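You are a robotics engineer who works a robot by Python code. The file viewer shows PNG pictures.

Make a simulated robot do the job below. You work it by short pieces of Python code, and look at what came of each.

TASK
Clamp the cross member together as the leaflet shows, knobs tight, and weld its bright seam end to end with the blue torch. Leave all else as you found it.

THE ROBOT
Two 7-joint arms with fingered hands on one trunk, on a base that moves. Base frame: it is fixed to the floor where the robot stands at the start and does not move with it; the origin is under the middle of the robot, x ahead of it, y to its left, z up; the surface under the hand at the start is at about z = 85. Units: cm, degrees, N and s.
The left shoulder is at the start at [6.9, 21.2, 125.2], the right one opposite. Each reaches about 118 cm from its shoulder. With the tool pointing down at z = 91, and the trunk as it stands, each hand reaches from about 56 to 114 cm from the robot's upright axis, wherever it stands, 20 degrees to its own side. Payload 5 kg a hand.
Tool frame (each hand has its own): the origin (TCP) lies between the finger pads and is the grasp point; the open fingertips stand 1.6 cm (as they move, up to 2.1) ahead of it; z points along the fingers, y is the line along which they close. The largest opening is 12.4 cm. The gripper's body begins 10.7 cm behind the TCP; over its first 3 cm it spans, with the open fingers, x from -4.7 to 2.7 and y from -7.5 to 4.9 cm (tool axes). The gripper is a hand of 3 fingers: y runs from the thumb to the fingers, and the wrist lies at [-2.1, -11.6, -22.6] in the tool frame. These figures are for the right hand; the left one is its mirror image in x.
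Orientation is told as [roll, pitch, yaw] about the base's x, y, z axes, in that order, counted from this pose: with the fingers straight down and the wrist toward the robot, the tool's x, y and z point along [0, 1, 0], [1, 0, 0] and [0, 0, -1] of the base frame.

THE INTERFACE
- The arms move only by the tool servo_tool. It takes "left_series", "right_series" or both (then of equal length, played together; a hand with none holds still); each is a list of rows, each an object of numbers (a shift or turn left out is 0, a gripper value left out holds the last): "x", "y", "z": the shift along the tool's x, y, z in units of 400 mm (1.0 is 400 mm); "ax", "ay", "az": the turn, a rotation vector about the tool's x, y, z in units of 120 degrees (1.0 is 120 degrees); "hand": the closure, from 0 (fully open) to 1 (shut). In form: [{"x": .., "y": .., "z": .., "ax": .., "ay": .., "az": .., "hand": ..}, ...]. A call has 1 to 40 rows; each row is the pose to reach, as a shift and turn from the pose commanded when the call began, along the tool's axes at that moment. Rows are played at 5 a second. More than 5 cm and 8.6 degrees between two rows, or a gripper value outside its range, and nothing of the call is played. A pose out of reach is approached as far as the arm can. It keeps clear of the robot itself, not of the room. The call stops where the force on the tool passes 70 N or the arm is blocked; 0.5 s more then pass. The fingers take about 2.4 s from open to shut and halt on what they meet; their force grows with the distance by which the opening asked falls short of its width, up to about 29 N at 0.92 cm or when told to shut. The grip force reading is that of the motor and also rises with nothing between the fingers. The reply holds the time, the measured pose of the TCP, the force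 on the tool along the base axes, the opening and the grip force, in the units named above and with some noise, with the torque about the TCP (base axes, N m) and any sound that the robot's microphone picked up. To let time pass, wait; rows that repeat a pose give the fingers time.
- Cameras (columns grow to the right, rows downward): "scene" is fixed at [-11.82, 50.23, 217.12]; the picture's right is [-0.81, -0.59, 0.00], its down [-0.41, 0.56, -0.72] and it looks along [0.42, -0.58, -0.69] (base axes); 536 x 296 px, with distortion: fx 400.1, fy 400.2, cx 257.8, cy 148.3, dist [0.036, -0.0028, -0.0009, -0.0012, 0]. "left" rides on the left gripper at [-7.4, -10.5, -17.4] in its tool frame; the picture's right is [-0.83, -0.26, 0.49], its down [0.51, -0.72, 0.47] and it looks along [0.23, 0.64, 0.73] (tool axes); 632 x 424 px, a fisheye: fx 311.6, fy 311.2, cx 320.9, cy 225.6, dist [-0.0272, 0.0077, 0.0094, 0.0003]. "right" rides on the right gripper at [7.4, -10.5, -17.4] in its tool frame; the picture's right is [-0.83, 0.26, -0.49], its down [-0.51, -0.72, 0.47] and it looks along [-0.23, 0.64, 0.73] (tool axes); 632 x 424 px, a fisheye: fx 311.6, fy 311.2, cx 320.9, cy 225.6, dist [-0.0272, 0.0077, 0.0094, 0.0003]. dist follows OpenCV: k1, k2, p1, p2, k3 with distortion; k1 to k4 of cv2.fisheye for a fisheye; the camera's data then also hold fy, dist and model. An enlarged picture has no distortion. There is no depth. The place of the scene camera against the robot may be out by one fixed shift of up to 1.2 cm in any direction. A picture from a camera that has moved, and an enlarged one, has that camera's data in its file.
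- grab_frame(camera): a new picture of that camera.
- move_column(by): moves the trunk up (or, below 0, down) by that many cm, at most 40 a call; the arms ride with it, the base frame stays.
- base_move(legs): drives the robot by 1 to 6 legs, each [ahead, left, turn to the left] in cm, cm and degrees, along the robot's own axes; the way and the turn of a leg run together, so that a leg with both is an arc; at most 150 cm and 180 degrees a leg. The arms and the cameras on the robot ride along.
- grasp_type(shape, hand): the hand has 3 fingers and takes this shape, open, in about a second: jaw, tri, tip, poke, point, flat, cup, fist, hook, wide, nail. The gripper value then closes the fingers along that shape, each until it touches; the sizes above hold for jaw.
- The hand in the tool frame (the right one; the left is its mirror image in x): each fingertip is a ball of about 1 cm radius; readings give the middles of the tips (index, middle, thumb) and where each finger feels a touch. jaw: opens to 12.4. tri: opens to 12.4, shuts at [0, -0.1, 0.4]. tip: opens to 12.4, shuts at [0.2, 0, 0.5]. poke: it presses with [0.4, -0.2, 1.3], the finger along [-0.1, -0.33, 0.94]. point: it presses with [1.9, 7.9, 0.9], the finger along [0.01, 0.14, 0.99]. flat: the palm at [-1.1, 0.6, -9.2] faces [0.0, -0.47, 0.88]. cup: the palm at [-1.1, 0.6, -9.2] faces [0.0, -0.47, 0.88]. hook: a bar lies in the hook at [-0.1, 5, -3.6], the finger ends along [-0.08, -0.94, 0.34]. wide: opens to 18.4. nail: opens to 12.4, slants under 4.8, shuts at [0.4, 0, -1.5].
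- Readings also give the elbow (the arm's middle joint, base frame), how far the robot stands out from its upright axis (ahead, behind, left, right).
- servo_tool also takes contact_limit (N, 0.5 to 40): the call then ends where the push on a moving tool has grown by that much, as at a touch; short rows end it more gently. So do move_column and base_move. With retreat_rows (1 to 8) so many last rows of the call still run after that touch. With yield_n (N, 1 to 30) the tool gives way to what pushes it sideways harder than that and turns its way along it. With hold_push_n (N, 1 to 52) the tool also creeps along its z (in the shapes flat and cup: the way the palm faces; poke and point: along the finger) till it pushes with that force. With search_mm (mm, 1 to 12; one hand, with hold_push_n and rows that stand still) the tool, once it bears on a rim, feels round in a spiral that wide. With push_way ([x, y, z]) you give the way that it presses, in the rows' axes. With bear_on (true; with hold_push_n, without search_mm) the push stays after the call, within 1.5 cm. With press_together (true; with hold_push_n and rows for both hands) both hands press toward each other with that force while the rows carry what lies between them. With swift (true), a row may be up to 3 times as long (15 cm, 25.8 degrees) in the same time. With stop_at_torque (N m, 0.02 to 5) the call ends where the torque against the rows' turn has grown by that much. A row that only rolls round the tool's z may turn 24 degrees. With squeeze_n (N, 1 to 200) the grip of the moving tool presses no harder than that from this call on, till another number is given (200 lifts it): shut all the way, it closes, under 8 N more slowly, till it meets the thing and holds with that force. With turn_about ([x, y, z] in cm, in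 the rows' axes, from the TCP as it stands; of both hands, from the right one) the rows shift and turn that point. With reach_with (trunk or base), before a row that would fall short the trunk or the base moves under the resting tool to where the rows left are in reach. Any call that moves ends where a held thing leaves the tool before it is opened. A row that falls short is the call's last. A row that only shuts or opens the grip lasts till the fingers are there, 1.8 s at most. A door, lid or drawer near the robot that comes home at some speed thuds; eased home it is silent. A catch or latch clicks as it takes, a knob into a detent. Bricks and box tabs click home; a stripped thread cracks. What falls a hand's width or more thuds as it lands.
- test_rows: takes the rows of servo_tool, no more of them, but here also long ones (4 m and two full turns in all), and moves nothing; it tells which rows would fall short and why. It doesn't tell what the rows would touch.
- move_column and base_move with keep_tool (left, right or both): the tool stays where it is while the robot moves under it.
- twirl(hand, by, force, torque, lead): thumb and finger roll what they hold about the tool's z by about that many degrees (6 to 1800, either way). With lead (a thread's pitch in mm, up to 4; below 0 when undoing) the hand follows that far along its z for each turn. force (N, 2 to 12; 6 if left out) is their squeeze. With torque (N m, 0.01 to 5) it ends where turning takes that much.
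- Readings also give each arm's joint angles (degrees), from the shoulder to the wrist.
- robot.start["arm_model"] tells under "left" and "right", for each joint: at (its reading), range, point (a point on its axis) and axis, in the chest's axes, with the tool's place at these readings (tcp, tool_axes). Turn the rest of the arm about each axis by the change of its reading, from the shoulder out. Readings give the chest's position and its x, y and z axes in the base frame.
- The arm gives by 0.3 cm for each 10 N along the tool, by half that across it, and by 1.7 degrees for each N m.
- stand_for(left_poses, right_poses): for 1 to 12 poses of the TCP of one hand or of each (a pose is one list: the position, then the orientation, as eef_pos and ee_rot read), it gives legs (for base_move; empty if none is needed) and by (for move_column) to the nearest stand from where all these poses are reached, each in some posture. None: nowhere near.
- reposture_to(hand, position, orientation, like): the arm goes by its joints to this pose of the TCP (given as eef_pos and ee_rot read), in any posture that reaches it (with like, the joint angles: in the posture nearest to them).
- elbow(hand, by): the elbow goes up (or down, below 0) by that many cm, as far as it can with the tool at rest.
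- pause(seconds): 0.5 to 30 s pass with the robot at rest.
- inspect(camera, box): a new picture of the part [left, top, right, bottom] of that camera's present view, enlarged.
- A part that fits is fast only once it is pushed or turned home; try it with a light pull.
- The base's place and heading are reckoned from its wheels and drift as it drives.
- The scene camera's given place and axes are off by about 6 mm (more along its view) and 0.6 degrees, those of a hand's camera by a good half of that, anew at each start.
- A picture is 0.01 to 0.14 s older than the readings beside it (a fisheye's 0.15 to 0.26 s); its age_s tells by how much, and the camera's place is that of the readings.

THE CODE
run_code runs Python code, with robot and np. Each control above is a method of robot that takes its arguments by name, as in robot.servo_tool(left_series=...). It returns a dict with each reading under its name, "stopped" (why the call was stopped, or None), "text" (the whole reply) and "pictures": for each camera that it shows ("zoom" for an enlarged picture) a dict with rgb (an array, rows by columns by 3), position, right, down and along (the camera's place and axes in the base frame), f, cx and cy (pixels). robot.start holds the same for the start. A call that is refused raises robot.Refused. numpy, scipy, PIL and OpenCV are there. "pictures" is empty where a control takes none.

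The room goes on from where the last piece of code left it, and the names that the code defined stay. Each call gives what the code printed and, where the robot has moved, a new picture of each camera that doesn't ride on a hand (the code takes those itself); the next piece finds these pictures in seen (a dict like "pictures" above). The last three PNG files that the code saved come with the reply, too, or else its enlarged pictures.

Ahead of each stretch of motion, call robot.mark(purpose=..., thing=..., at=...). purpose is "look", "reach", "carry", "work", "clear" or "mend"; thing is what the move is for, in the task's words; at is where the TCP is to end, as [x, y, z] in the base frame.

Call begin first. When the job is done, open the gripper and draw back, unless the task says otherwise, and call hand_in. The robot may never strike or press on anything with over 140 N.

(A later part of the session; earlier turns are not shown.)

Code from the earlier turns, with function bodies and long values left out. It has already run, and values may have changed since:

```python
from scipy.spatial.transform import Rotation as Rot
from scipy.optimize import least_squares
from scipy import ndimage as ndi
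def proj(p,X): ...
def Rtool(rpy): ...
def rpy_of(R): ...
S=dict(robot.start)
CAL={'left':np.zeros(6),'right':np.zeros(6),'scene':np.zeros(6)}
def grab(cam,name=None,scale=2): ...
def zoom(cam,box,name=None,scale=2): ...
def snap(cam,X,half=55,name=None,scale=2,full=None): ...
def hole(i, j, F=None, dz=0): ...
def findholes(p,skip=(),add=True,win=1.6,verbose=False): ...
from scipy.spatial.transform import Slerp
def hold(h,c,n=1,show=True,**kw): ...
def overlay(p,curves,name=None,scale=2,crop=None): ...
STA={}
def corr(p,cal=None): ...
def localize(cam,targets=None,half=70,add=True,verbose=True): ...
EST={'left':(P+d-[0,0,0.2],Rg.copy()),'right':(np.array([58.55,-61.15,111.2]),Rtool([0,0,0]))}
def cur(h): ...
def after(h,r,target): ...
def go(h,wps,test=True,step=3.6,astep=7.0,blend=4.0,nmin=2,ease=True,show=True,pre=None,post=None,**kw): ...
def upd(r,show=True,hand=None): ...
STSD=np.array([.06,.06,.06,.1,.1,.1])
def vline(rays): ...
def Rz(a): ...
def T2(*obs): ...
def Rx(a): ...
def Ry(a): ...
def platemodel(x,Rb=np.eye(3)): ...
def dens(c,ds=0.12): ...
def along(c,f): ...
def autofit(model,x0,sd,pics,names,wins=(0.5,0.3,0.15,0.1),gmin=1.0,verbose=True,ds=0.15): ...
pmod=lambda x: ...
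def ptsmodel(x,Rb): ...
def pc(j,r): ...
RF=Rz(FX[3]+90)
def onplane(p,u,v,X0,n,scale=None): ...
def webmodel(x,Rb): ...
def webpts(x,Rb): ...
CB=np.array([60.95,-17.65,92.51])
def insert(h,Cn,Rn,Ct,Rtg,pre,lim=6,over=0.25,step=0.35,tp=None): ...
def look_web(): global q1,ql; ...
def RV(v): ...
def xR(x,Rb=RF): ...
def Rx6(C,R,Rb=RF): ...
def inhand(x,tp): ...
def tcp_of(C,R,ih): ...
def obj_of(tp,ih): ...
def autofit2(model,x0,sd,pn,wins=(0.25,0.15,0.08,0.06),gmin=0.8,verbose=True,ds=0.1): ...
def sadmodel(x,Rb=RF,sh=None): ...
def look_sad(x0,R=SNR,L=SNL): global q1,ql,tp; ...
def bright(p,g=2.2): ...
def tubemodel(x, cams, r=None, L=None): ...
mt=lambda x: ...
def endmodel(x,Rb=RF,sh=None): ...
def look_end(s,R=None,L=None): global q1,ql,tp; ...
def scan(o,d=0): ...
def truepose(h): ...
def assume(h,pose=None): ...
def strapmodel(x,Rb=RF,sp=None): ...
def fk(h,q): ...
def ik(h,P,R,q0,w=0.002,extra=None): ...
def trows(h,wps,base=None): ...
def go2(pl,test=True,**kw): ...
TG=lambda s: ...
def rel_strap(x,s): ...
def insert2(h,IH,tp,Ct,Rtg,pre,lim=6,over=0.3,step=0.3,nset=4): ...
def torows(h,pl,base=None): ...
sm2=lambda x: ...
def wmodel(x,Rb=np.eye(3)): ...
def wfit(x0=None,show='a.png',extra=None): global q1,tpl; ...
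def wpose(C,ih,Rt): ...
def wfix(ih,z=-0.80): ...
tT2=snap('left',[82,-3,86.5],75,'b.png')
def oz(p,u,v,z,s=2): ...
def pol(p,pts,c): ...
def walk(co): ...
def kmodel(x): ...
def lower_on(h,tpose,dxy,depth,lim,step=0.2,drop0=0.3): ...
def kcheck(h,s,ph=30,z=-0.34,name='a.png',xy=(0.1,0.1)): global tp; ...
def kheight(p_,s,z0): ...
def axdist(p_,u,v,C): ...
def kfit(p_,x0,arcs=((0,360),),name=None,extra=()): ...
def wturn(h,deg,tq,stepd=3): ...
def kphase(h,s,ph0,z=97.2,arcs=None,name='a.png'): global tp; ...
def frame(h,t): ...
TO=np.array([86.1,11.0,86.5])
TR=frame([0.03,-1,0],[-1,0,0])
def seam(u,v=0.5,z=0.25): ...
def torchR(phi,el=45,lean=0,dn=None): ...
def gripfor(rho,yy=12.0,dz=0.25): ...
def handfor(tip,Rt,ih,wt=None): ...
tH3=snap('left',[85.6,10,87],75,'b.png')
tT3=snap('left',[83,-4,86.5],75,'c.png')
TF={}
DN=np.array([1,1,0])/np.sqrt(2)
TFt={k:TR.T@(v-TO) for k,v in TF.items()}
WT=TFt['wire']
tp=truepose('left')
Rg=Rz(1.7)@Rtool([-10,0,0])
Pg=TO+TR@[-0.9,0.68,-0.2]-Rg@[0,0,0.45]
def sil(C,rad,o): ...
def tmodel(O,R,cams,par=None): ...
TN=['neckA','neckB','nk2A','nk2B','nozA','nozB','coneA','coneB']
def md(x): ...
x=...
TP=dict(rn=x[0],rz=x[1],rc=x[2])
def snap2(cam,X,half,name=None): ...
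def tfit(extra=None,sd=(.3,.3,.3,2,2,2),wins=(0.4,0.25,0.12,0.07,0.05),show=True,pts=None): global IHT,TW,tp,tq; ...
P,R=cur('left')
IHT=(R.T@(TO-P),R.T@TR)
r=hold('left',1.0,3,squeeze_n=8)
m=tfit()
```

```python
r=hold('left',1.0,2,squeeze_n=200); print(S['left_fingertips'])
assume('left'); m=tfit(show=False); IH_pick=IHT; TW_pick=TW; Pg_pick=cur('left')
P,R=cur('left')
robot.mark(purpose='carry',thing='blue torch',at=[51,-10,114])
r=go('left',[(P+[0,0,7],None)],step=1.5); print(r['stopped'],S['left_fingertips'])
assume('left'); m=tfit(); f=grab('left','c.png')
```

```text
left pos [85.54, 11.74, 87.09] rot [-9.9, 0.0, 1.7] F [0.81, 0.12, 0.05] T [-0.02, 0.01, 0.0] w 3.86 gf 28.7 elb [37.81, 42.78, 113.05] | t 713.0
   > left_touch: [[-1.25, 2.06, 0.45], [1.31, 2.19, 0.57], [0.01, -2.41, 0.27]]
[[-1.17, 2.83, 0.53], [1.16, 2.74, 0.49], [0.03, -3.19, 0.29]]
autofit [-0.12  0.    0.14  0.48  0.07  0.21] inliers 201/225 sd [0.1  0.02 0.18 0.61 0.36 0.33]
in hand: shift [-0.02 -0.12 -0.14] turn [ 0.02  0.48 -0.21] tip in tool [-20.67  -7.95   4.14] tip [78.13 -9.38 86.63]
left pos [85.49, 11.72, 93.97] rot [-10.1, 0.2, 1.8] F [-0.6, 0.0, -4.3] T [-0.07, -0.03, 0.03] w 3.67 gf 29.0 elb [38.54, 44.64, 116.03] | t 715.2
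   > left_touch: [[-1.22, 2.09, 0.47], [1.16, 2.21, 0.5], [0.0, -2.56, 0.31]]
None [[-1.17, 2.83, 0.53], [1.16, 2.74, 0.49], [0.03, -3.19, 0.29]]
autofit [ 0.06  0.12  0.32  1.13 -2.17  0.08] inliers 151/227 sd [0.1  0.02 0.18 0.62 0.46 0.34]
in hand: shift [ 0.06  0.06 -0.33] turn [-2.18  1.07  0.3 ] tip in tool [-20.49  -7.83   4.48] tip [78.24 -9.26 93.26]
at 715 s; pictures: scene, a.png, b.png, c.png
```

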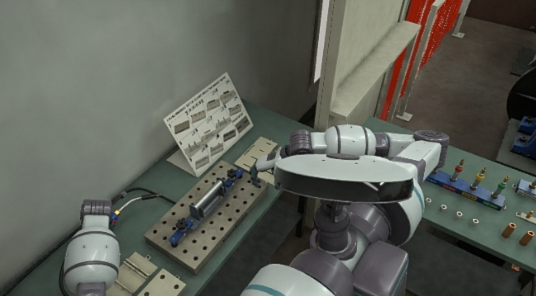

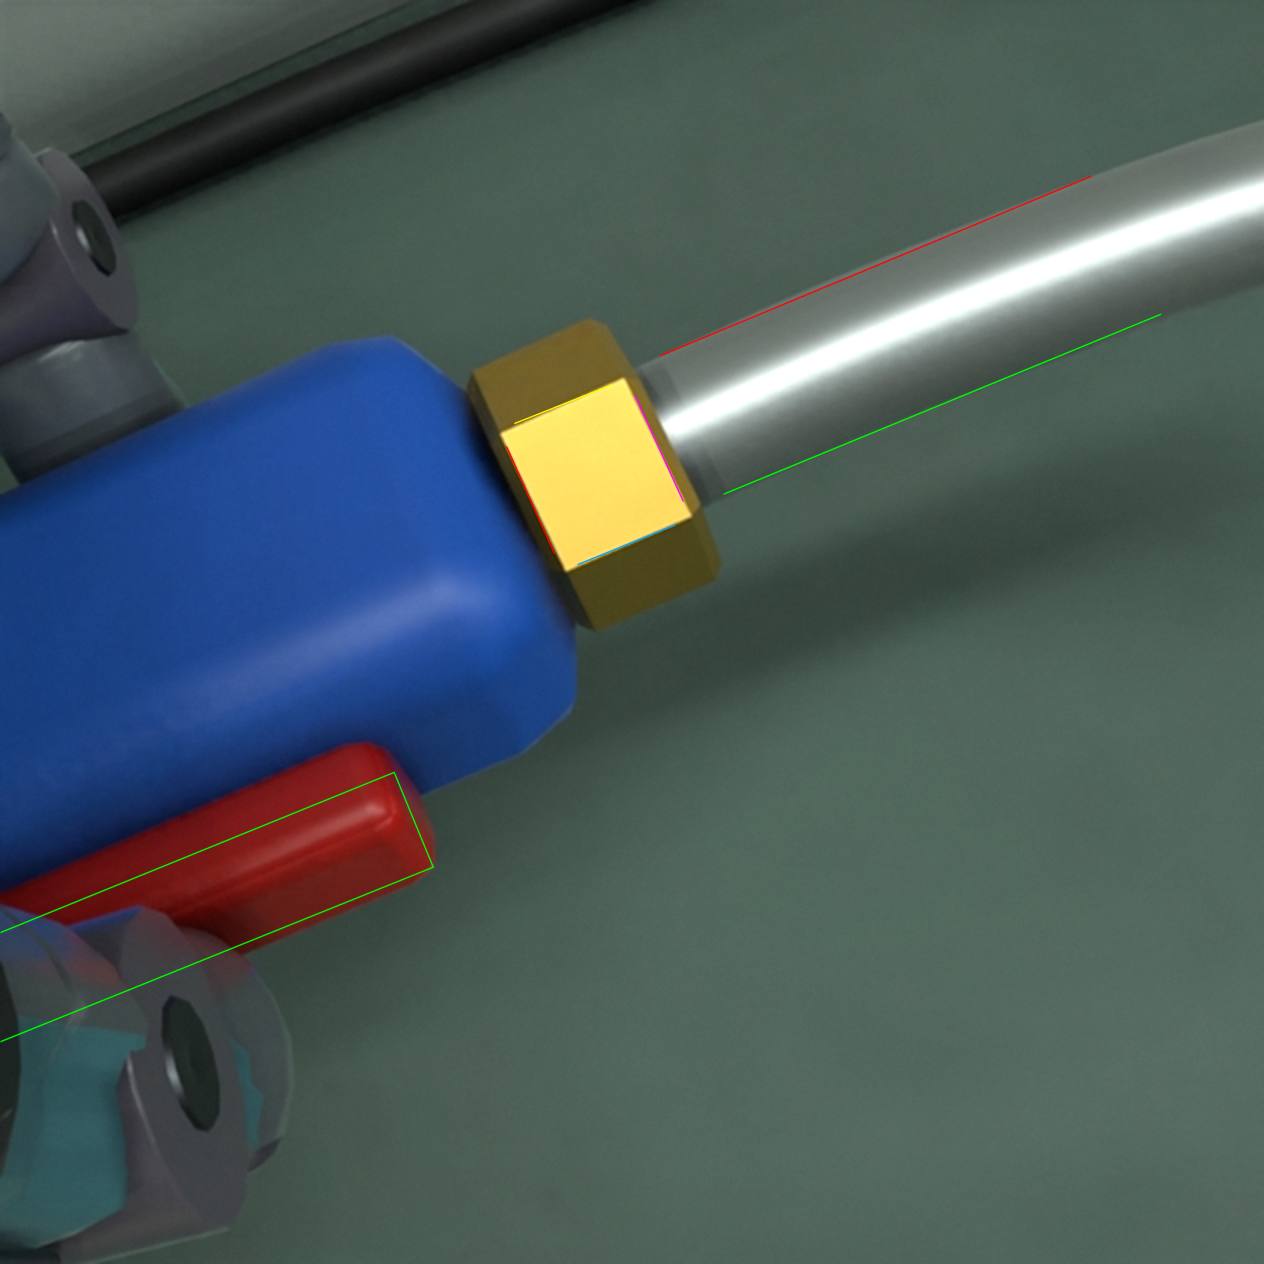

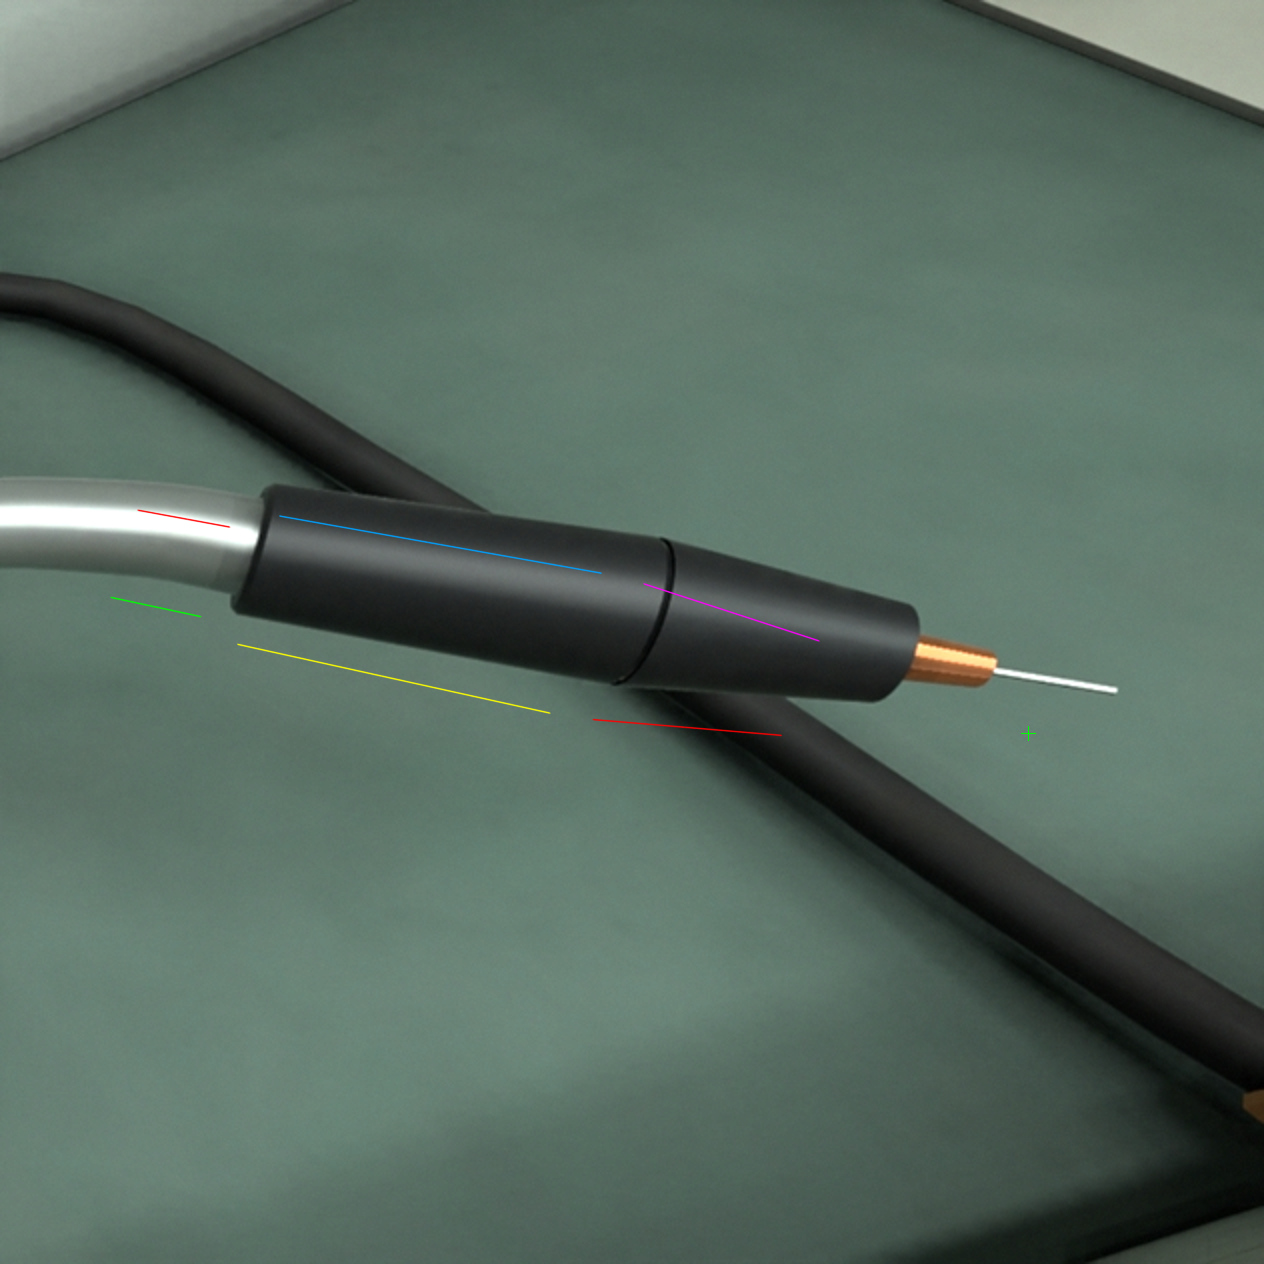

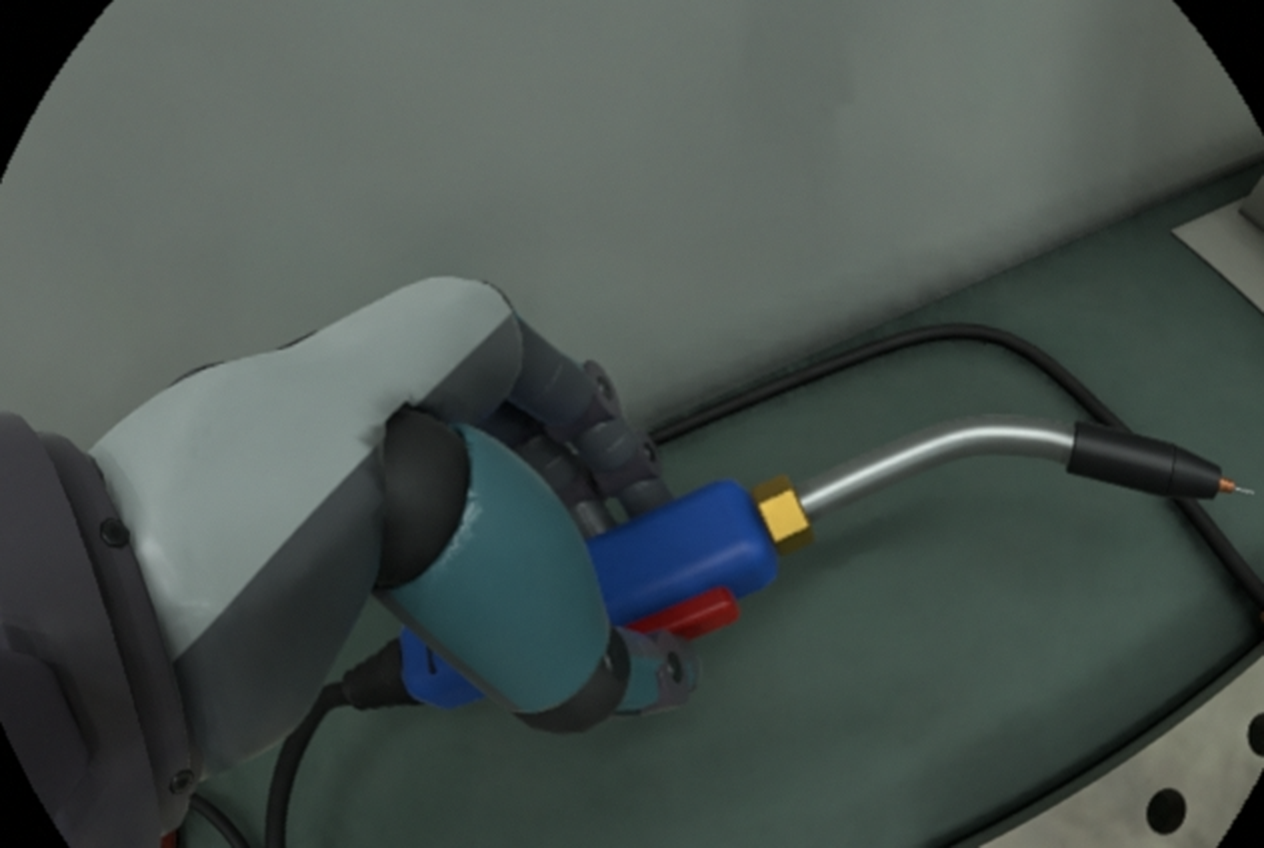

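```python
def orange(p_):
    im=p_['rgb'].astype(float); R_,G,B=im[...,0],im[...,1],im[...,2]
    mk=(R_>45)&(R_>1.45*G)&(G>1.15*B)&(R_<3.0*G); lab,n=ndi.label(ndi.binary_opening(mk,iterations=1))
    if n==0: return []
    return sorted([(int((lab==i).sum()),np.array(ndi.center_of_mass(lab==i))[::-1]) for i in range(1,n+1)],key=lambda a:-a[0])
def tinit():
    global IHT
    tp=truepose('left'); O=tp[0]+tp[1]@IHT[0]; R=tp[1]@IHT[1]; q_=corr(snap2('left',O+R@[16.5,4.5,0],90))
    uv0=proj(q_,O+R@(WT-1.25*DN))[0]; bl=[b for b in orange(q_) if b[0]>60]; uv=min(bl,key=lambda b:np.linalg.norm(b[1]-uv0))[1]
    g=np.array([0,0,0.45])
    def ih(x):
        D=Rot.from_rotvec(np.radians(x)).as_matrix(); return g+D@(IHT[0]-g),D@IHT[1]
    def res(x):
        o,r_=ih(x); return np.r_[proj(q_,tp[0]+tp[1]@(o+r_@(WT-1.25*DN)))[0]-uv,x/np.array([1,3,1])]
    x=least_squares(res,np.zeros(3)).x; print('init turn',x); IHT=ih(x)
IHT=IH_pick; tinit(); m=tfit(sd=(.05,.05,.05,2,2,2),wins=(0.25,0.12,0.07,0.05))
def weldpose(u,back=0,phi=-25,ih=None,v=0.5,z=0.25,lmax=12):
    Rt=torchR(phi,45,lmax*np.clip(u/5.05,-1,1)); tip=seam(u,v,z)-back*(Rt@DN); return handfor(tip,Rt,ih or IHT)
q0=np.array(S['left_joint angles']); Pa,Ra=cur('left')
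PH,RH=weldpose(5.05,6)
for seed in ([78,35,-83,103,-25,53,5],[55,35,-60,110,-45,51,10],[74,46,-100,116,-148,-39,112]):
    qh,e=ik('left',PH,RH,seed); print(qh.round(),round(e,2),fk('left',qh)[2][3])
print(PH,RH)
qh,e=ik('left',PH,RH,[78,35,-83,103,-25,53,5]); ql_,e=ik('left',np.array([72,14,108.]),Ra,q0)
for a in np.linspace(0,1,9):
    P,R,pts=fk('left',ql_+(qh-ql_)*a); O=P+R@IHT[0]; Rt=R@IHT[1]
    print(round(a,2),'TCP',P.round(),'h',Rt[:,0],'z',R[:,2],'tip rel',(O+Rt@WT-P).round(),'rear rel',(O+Rt@[-15,0,0]-P).round(),'elb',pts[3].round())
```

```text
init turn [ 0.1  -1.9   0.16]
autofit [ 0.03 -0.04  0.03 -0.27 -1.33  0.22] inliers 184/213 sd [0.03 0.01 0.04 0.23 0.4  0.13]
in hand: shift [-0.04  0.03 -0.02] turn [-1.34 -0.31  0.01] tip in tool [-20.81  -7.92   3.5 ] tip [78.16 -9.41 94.28]
[ 73.  46. -81. 125. -27.  22.   5.] 0.0 [ 33.81  53.05 119.76]
[ 58.  43. -64. 125. -51.  29.  25.] 0.0 [ 30.54  51.16 112.07]
[  99.   44. -111.  125. -148.  -23.  130.] 0.0 [ 38.72  51.94 133.79]
[ 47.31 -14.61 117.61] [[-0.01 -0.88  0.47]
 [-0.   -0.47 -0.88]
 [ 1.   -0.01  0.01]]
0.0 TCP [ 72.  14. 108.] h [ 0.04 -1.    0.01] z [ 0.   -0.17 -0.98] tip rel [ -7. -21.   0.] rear rel [-0. 14. -0.] elb [ 34.  54. 121.]
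0.12 TCP [ 74.  11. 110.] h [-0.17 -0.98 -0.05] z [ 0.22 -0.15 -0.96] tip rel [-11. -19.  -3.] rear rel [ 2. 14.  1.] elb [ 34.  54. 121.]
0.25 TCP [ 75.   7. 112.] h [-0.35 -0.92 -0.19] z [ 0.42 -0.16 -0.89] tip rel [-14. -16.  -8.] rear rel [ 5. 13.  3.] elb [ 34.  54. 121.]
0.38 TCP [ 75.   2. 115.] h [-0.47 -0.8  -0.37] z [ 0.6  -0.2  -0.77] tip rel [-14. -12. -13.] rear rel [ 7. 11.  5.] elb [ 34.  54. 121.]
0.5 TCP [ 72.  -2. 117.] h [-0.51 -0.65 -0.56] z [ 0.73 -0.3  -0.61] tip rel [-13.  -8. -17.] rear rel [7. 9. 8.] elb [ 34.  53. 120.]
0.62 TCP [ 68.  -7. 119.] h [-0.46 -0.48 -0.75] z [ 0.79 -0.43 -0.43] tip rel [ -9.  -4. -20.] rear rel [ 7.  7. 11.] elb [ 34.  53. 120.]
0.75 TCP [ 62. -10. 120.] h [-0.33 -0.32 -0.89] z [ 0.77 -0.58 -0.25] tip rel [ -3.  -1. -22.] rear rel [ 5.  4. 12.] elb [ 34.  53. 120.]
0.88 TCP [ 55. -13. 119.] h [-0.14 -0.2  -0.97] z [ 0.66 -0.74 -0.1 ] tip rel [  3.   1. -22.] rear rel [ 2.  3. 14.] elb [ 34.  53. 120.]
1.0 TCP [ 47. -15. 118.] h [ 0.08 -0.14 -0.99] z [ 0.47 -0.88  0.01] tip rel [  9.   1. -21.] rear rel [-1.  2. 14.] elb [ 34.  53. 120.]
at 715 s; pictures: a.png, b.png
```

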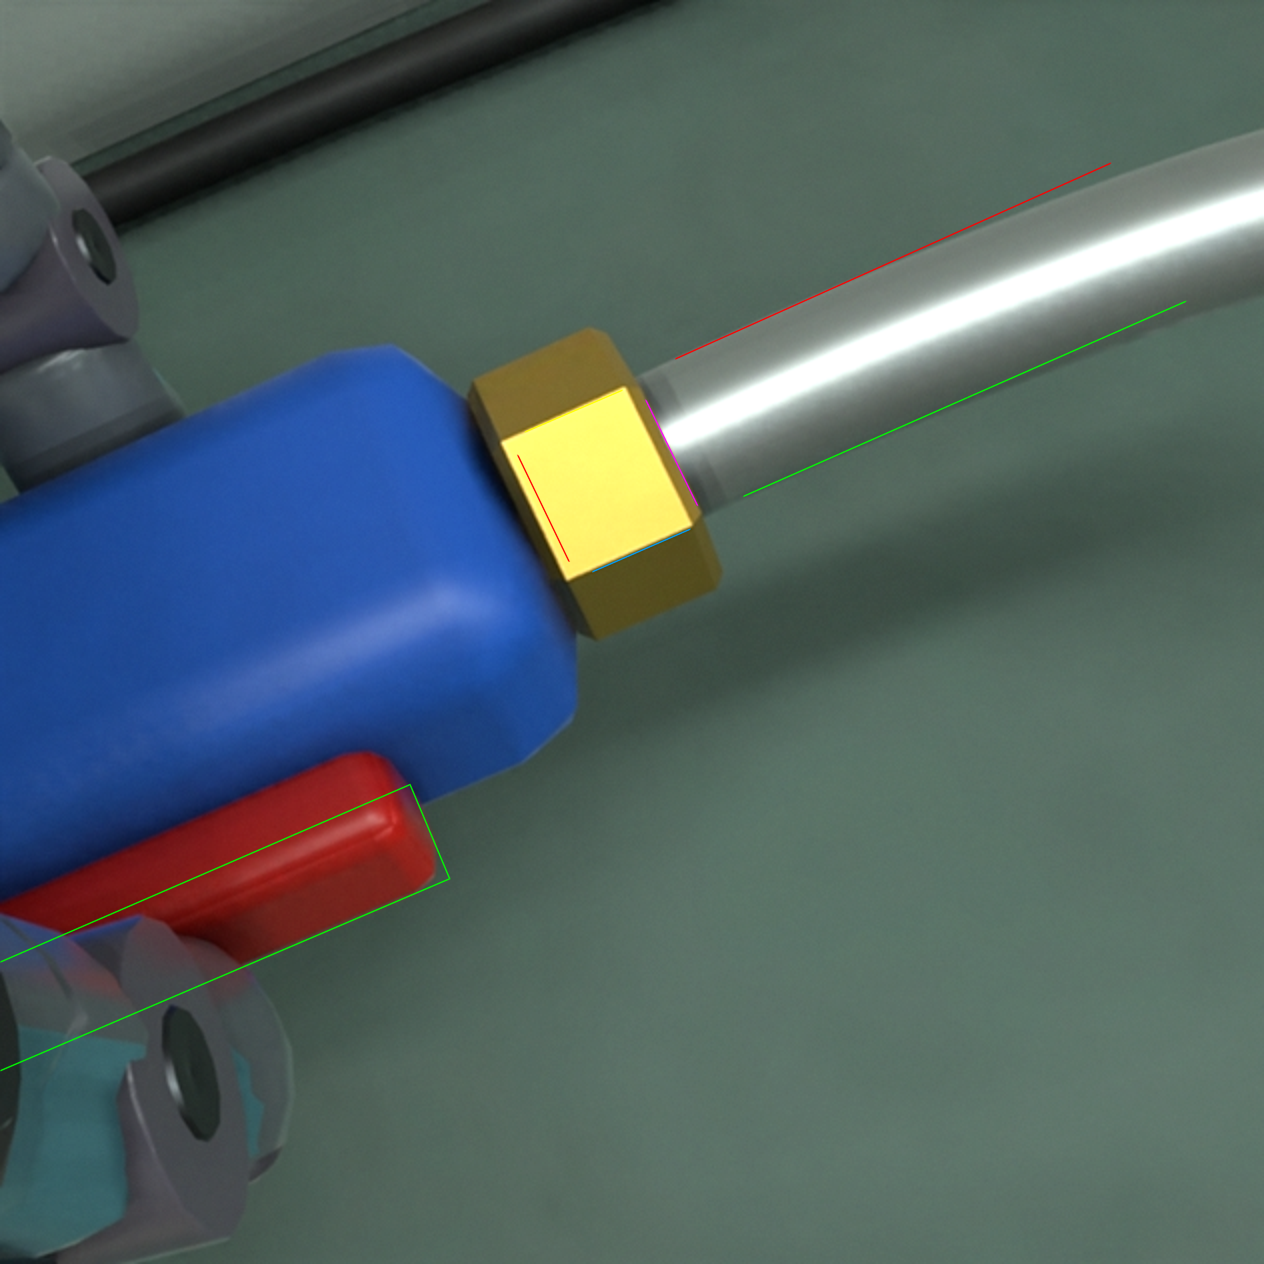

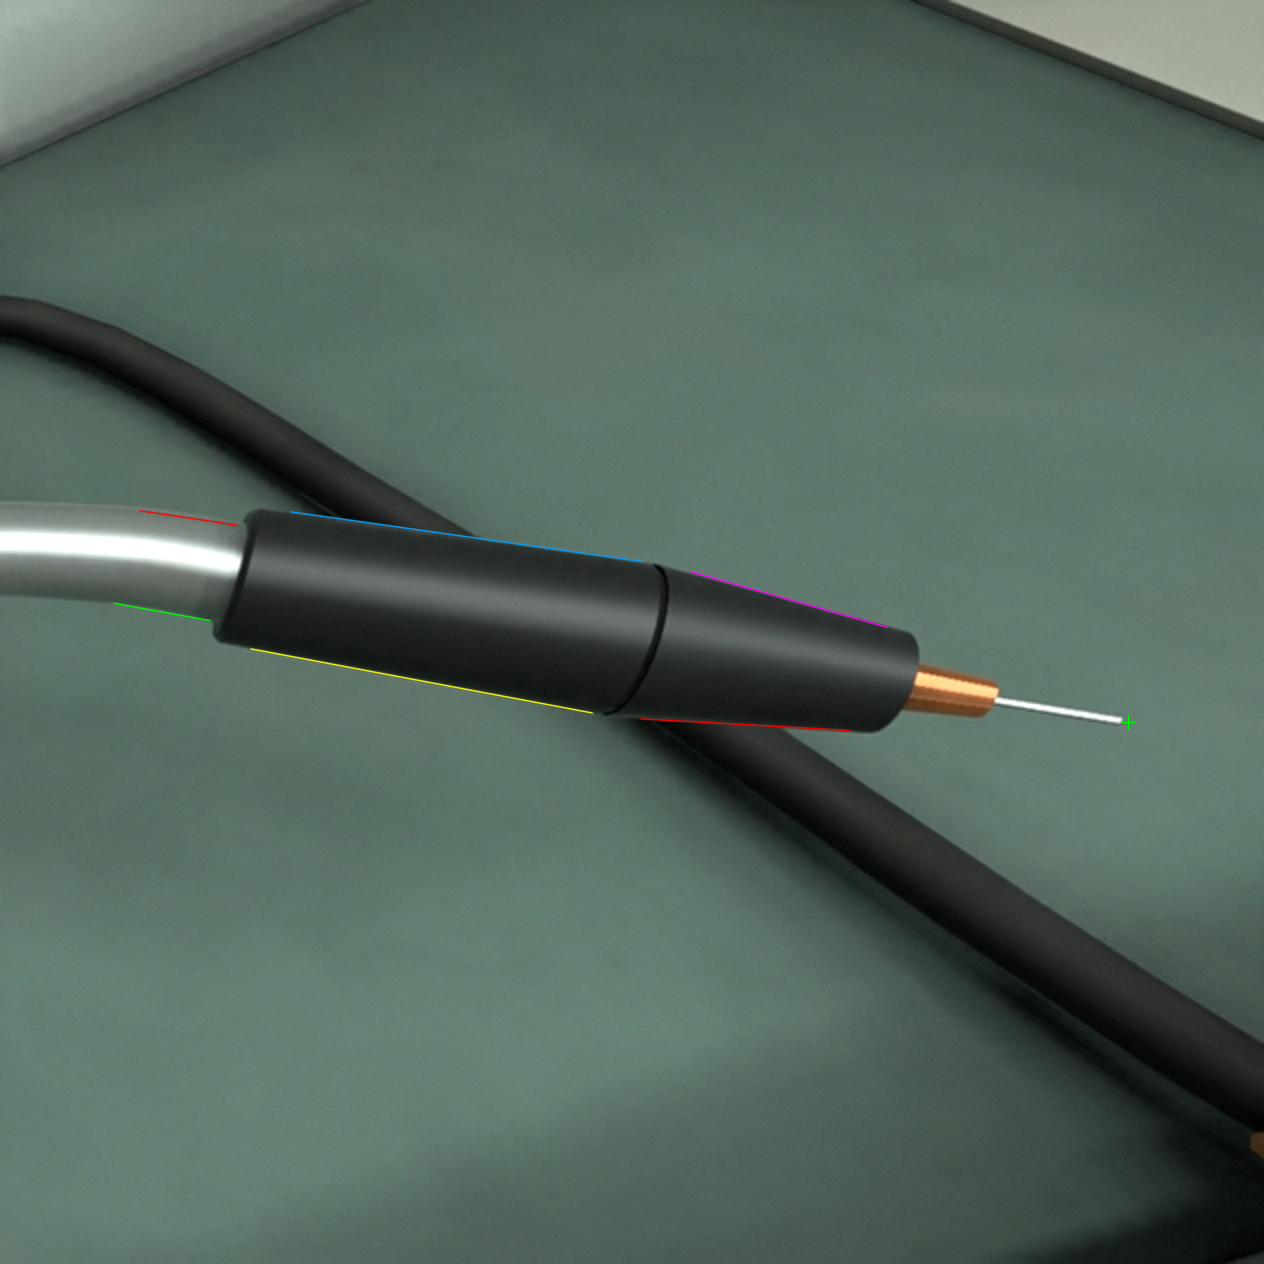

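```python
from scipy.interpolate import PchipInterpolator
PHI=-15
PH,RH=weldpose(5.05,10,PHI); qh,e=ik('left',PH,RH,[78,35,-83,103,-25,53,5]); print(qh,e)
ql_,e=ik('left',np.array([74,14,110.]),Ra,q0)
Aa=np.linspace(0,1,41); Rs_=[fk('left',ql_+(qh-ql_)*a)[1] for a in Aa]; Rs_[0]=Ra; Rs_[-1]=RH; SL=Slerp(Aa,Rot.from_matrix(np.array(Rs_)))
tipT=IHT[0]+IHT[1]@WT; t0=Pa+Ra@tipT; tH=PH+RH@tipT
knots=np.array([0,0.14,0.3,0.55,0.85,1.0]); tips=np.array([t0,t0+[-1,0.5,9],[71,-7,107.5],[59,-6,108],[50.5,-12.5,104],tH]); avals=[0,0.03,0.2,0.52,0.92,1.0]
ft=PchipInterpolator(knots,tips); fa=PchipInterpolator(knots,avals)
def sample(pose,step,astep,ease=True,N0=400):
    ss=np.linspace(0,1,N0); ps=[pose(s) for s in ss]; c=[0]
    for a,b in zip(ps[:-1],ps[1:]): c.append(c[-1]+max(np.linalg.norm(b[0]-a[0])/step,np.degrees(Rot.from_matrix(a[1].T@b[1]).magnitude())/astep,1e-6))
    def prof(N):
        tail=np.ones(N); tl=[0.05,0.3,0.65]; tail[:3]=tl
        return np.minimum(np.minimum(1,np.arange(1,N+1)/2.5),tail[::-1])
    N=4
    while prof(N).sum()<c[-1]: N+=1
    v=prof(N); return [(*pose(float(np.clip(np.interp(t,c,ss),0,1))),None) for t in np.cumsum(v)/v.sum()*c[-1]]
def cpose(s):
    R=SL(float(np.clip(fa(s),0,1))).as_matrix(); return ft(s)-R@tipT,R
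plc=sample(cpose,3.0,6.6); print(len(plc))
for P,R,_ in plc[::3]: print(P.round(),(P+R@tipT).round(1),(P+R@(IHT[0]+IHT[1]@[-15,0,0])).round())
print(robot.test_rows(left_series=torows('left',plc))['text'])
```

```text
[ 86.04  42.69 -87.84 124.76 -28.14  24.91  16.13] 0.001081914360443175
32
[85. 12. 95.] [78.1 -9.4 95.4] [85. 26. 95.]
[ 85.  12. 103.] [ 77.2  -8.9 103. ] [ 86.  26. 103.]
[ 85.  12. 111.] [ 73.1  -7.5 106.9] [ 87.  25. 112.]
[ 82.   9. 116.] [ 68.6  -6.7 107.7] [ 87.  22. 118.]
[ 78.   6. 121.] [ 63.9  -6.2 107.9] [ 85.  17. 125.]
[ 72.   2. 125.] [ 59.9  -6.  108. ] [ 80.  12. 132.]
[ 66.  -2. 128.] [ 56.8  -6.5 107.8] [ 73.   5. 138.]
[ 59.  -7. 129.] [ 54.   -8.1 107. ] [ 65.  -2. 141.]
[ 52. -11. 128.] [ 51.7 -10.3 105.7] [ 56.  -9. 142.]
[ 45. -15. 125.] [ 50.6 -12.9 103.5] [ 46. -14. 139.]
[ 45. -17. 121.] [ 53.4 -14.8  99.8] [ 45. -17. 135.]
every row is in reach
left fingertips at the last pose, as now bent (base frame): [[42.7, -18.3, 119.1], [42.7, -18.6, 121.5], [48.2, -16.1, 120.5]]
at 715 s; pictures: scene
```

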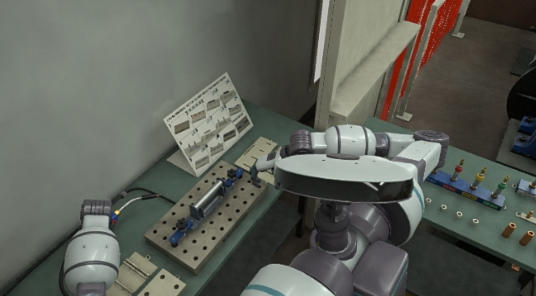

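```python
robot.mark(purpose='carry',thing='blue torch',at=[float(v) for v in PH])
r=upd(robot.servo_tool(left_series=torows('left',plc)),hand='left'); after('left',r,plc[-1][:2]); print(r['stopped'],S['left_joint angles'],S['left_fingertips'])
f=grab('left','a.png'); fR=grab('right','b.png'); fS=grab('scene','c.png',2.5)
```

```text
left pos [45.19, -17.01, 120.41] rot [83.1, 1.4, -159.3] F [0.3, 0.9, -5.0] T [-0.05, 0.05, 0.04] w 3.49 gf 29.1 elb [39.93, 50.63, 134.06] | t 722.0
   > left_touch: [[-1.32, 1.97, 0.47], [1.19, 2.1, 0.52], [0.08, -2.47, 0.35]]
None [98.2, 41.9, -101.9, 124.6, -1.7, 22.7, -8.1] [[-1.37, 2.69, 0.42], [1.11, 2.76, 0.53], [0.13, -3.3, 0.38]]
at 722 s; pictures: scene, a.png, b.png, c.png
```

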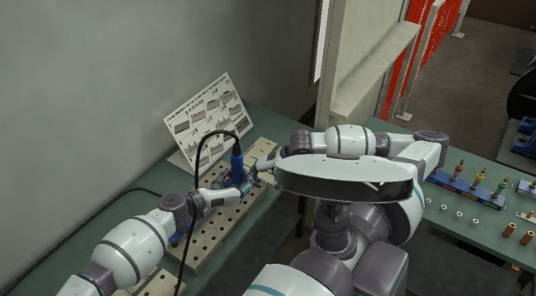

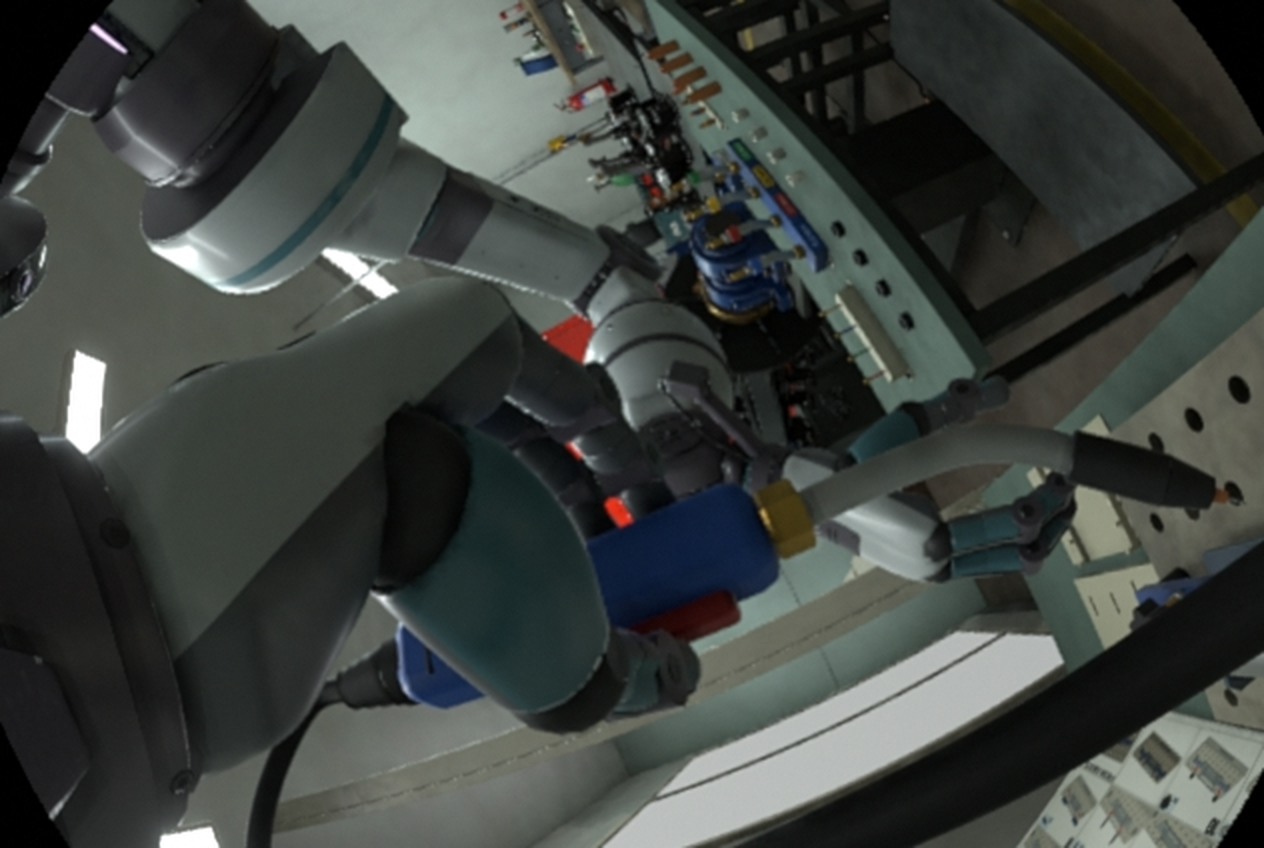

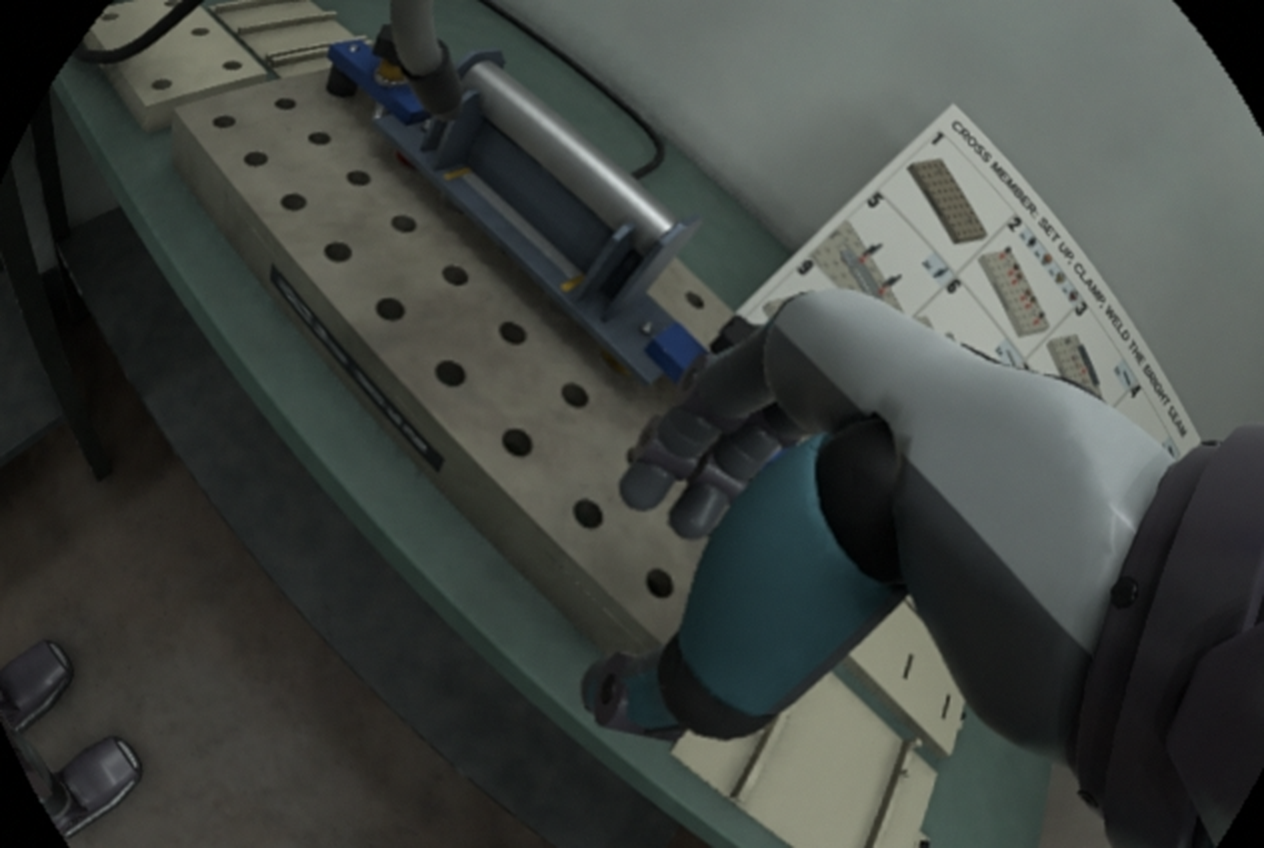

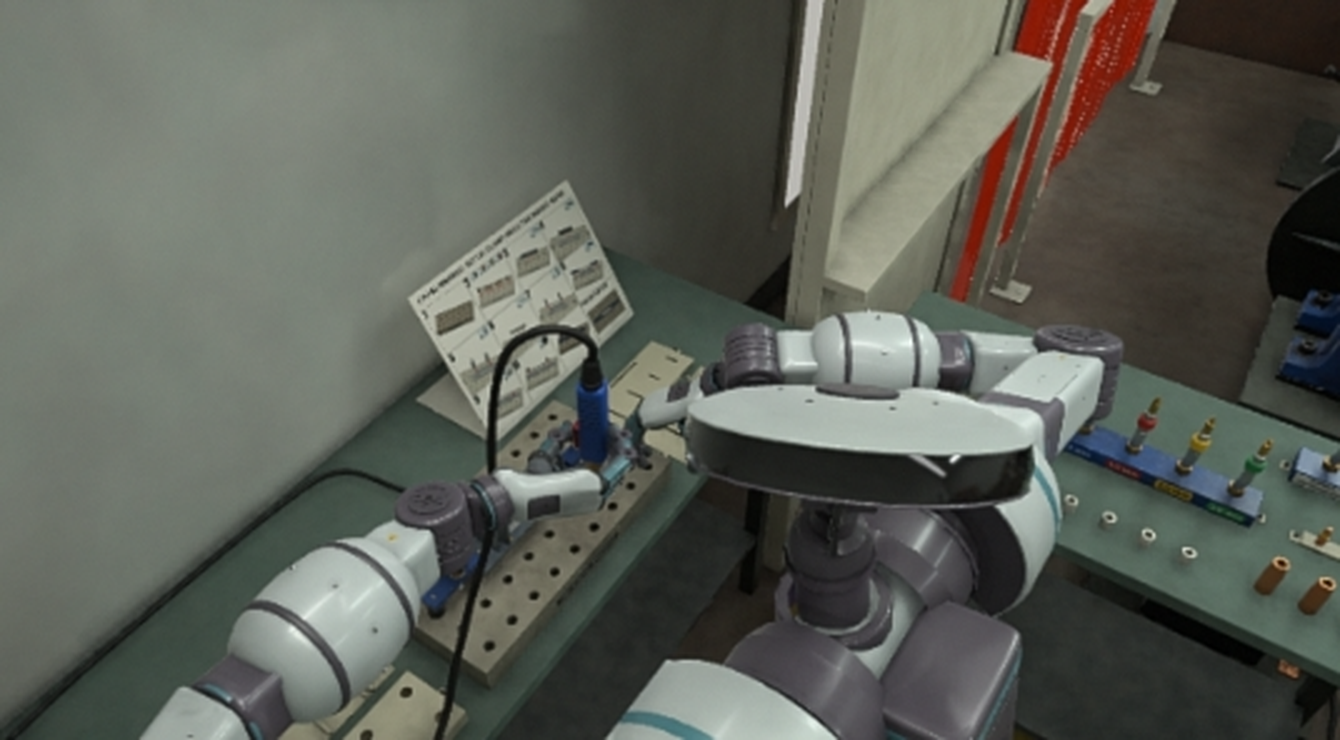

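```python
def loc_left():
    f=grab('left'); key=('left',tuple(f['raw'][0])); STA.pop(key,None); f=corr(f); ob=[]
    for X in [hole(-2,-3),hole(-1,-2),hole(-2,-1),hole(-1,0),hole(-2,1),hole(-1,-4)]:
        try: ob+=findholes(snap2('left',X,50),add=False,win=0.7)
        except robot.Refused: pass
    if len(ob)<5: print('few',len(ob)); assume('left'); return
    def res(x):
        c=dict(CAL); c['left']=CAL['left']+x; r=[]
        for p_,ij,uv in ob:
            q=corr(p_,c); X=hole(*ij); r.append((proj(q,X)[0]-uv)*np.linalg.norm(X-p_['raw'][0])/q['f'])
        r=np.concatenate(r); res.e=np.median(np.abs(r)); return np.r_[np.arcsinh(r/0.03)*2,x/STSD/1.3]
    s=least_squares(res,np.zeros(6)); res(s.x); STA[key]=s.x; print('left',len(ob),s.x,round(res.e,3))
RT=[hole(-1,0),hole(-2,0),hole(-1,2),hole(-2,2),hole(-1,-1),hole(-2,-2)]
loc_left(); localize('right',targets=RT,half=45,add=False)
tinit(); tp=truepose('left'); print(tp[0],rpy_of(tp[1]))
Xn=tp[0]+tp[1]@(IHT[0]+IHT[1]@(WT-4*DN)); qR=snap2('right',Xn,60)
m=tfit(extra=[qR],sd=(.15,.15,.15,2,2,2),wins=(0.3,0.2,0.12,0.07,0.05)); print('tip uvz',RF.T@(m['tip'][0]-CB),'aim',RF.T@(tH-CB))
```

```text
left 13 [ 0.03 -0.14  0.06 -0.07  0.12  0.16] 0.002
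localized right 29 holes; dev [ 0.1   0.04 -0.06 -0.08 -0.02 -0.04] err 0.003
init turn [0.03 1.28 0.54]
[ 45.15 -16.78 120.39] [  83.22    1.55 -159.38]
autofit [ 0.11 -0.03 -0.13 -1.05  0.09  0.72] inliers 257/338 sd [0.02 0.13 0.02 0.42 0.08 0.35]
in hand: shift [-0.12 -0.09  0.08] turn [ 0.68  0.94 -0.54] tip in tool [-20.8   -8.06   4.26] tip [ 53.85 -15.41  99.46]
tip uvz [2.42 7.04 6.95] aim [2.97 7.42 7.17]
at 722 s; pictures: a.png, b.png, c.png
```

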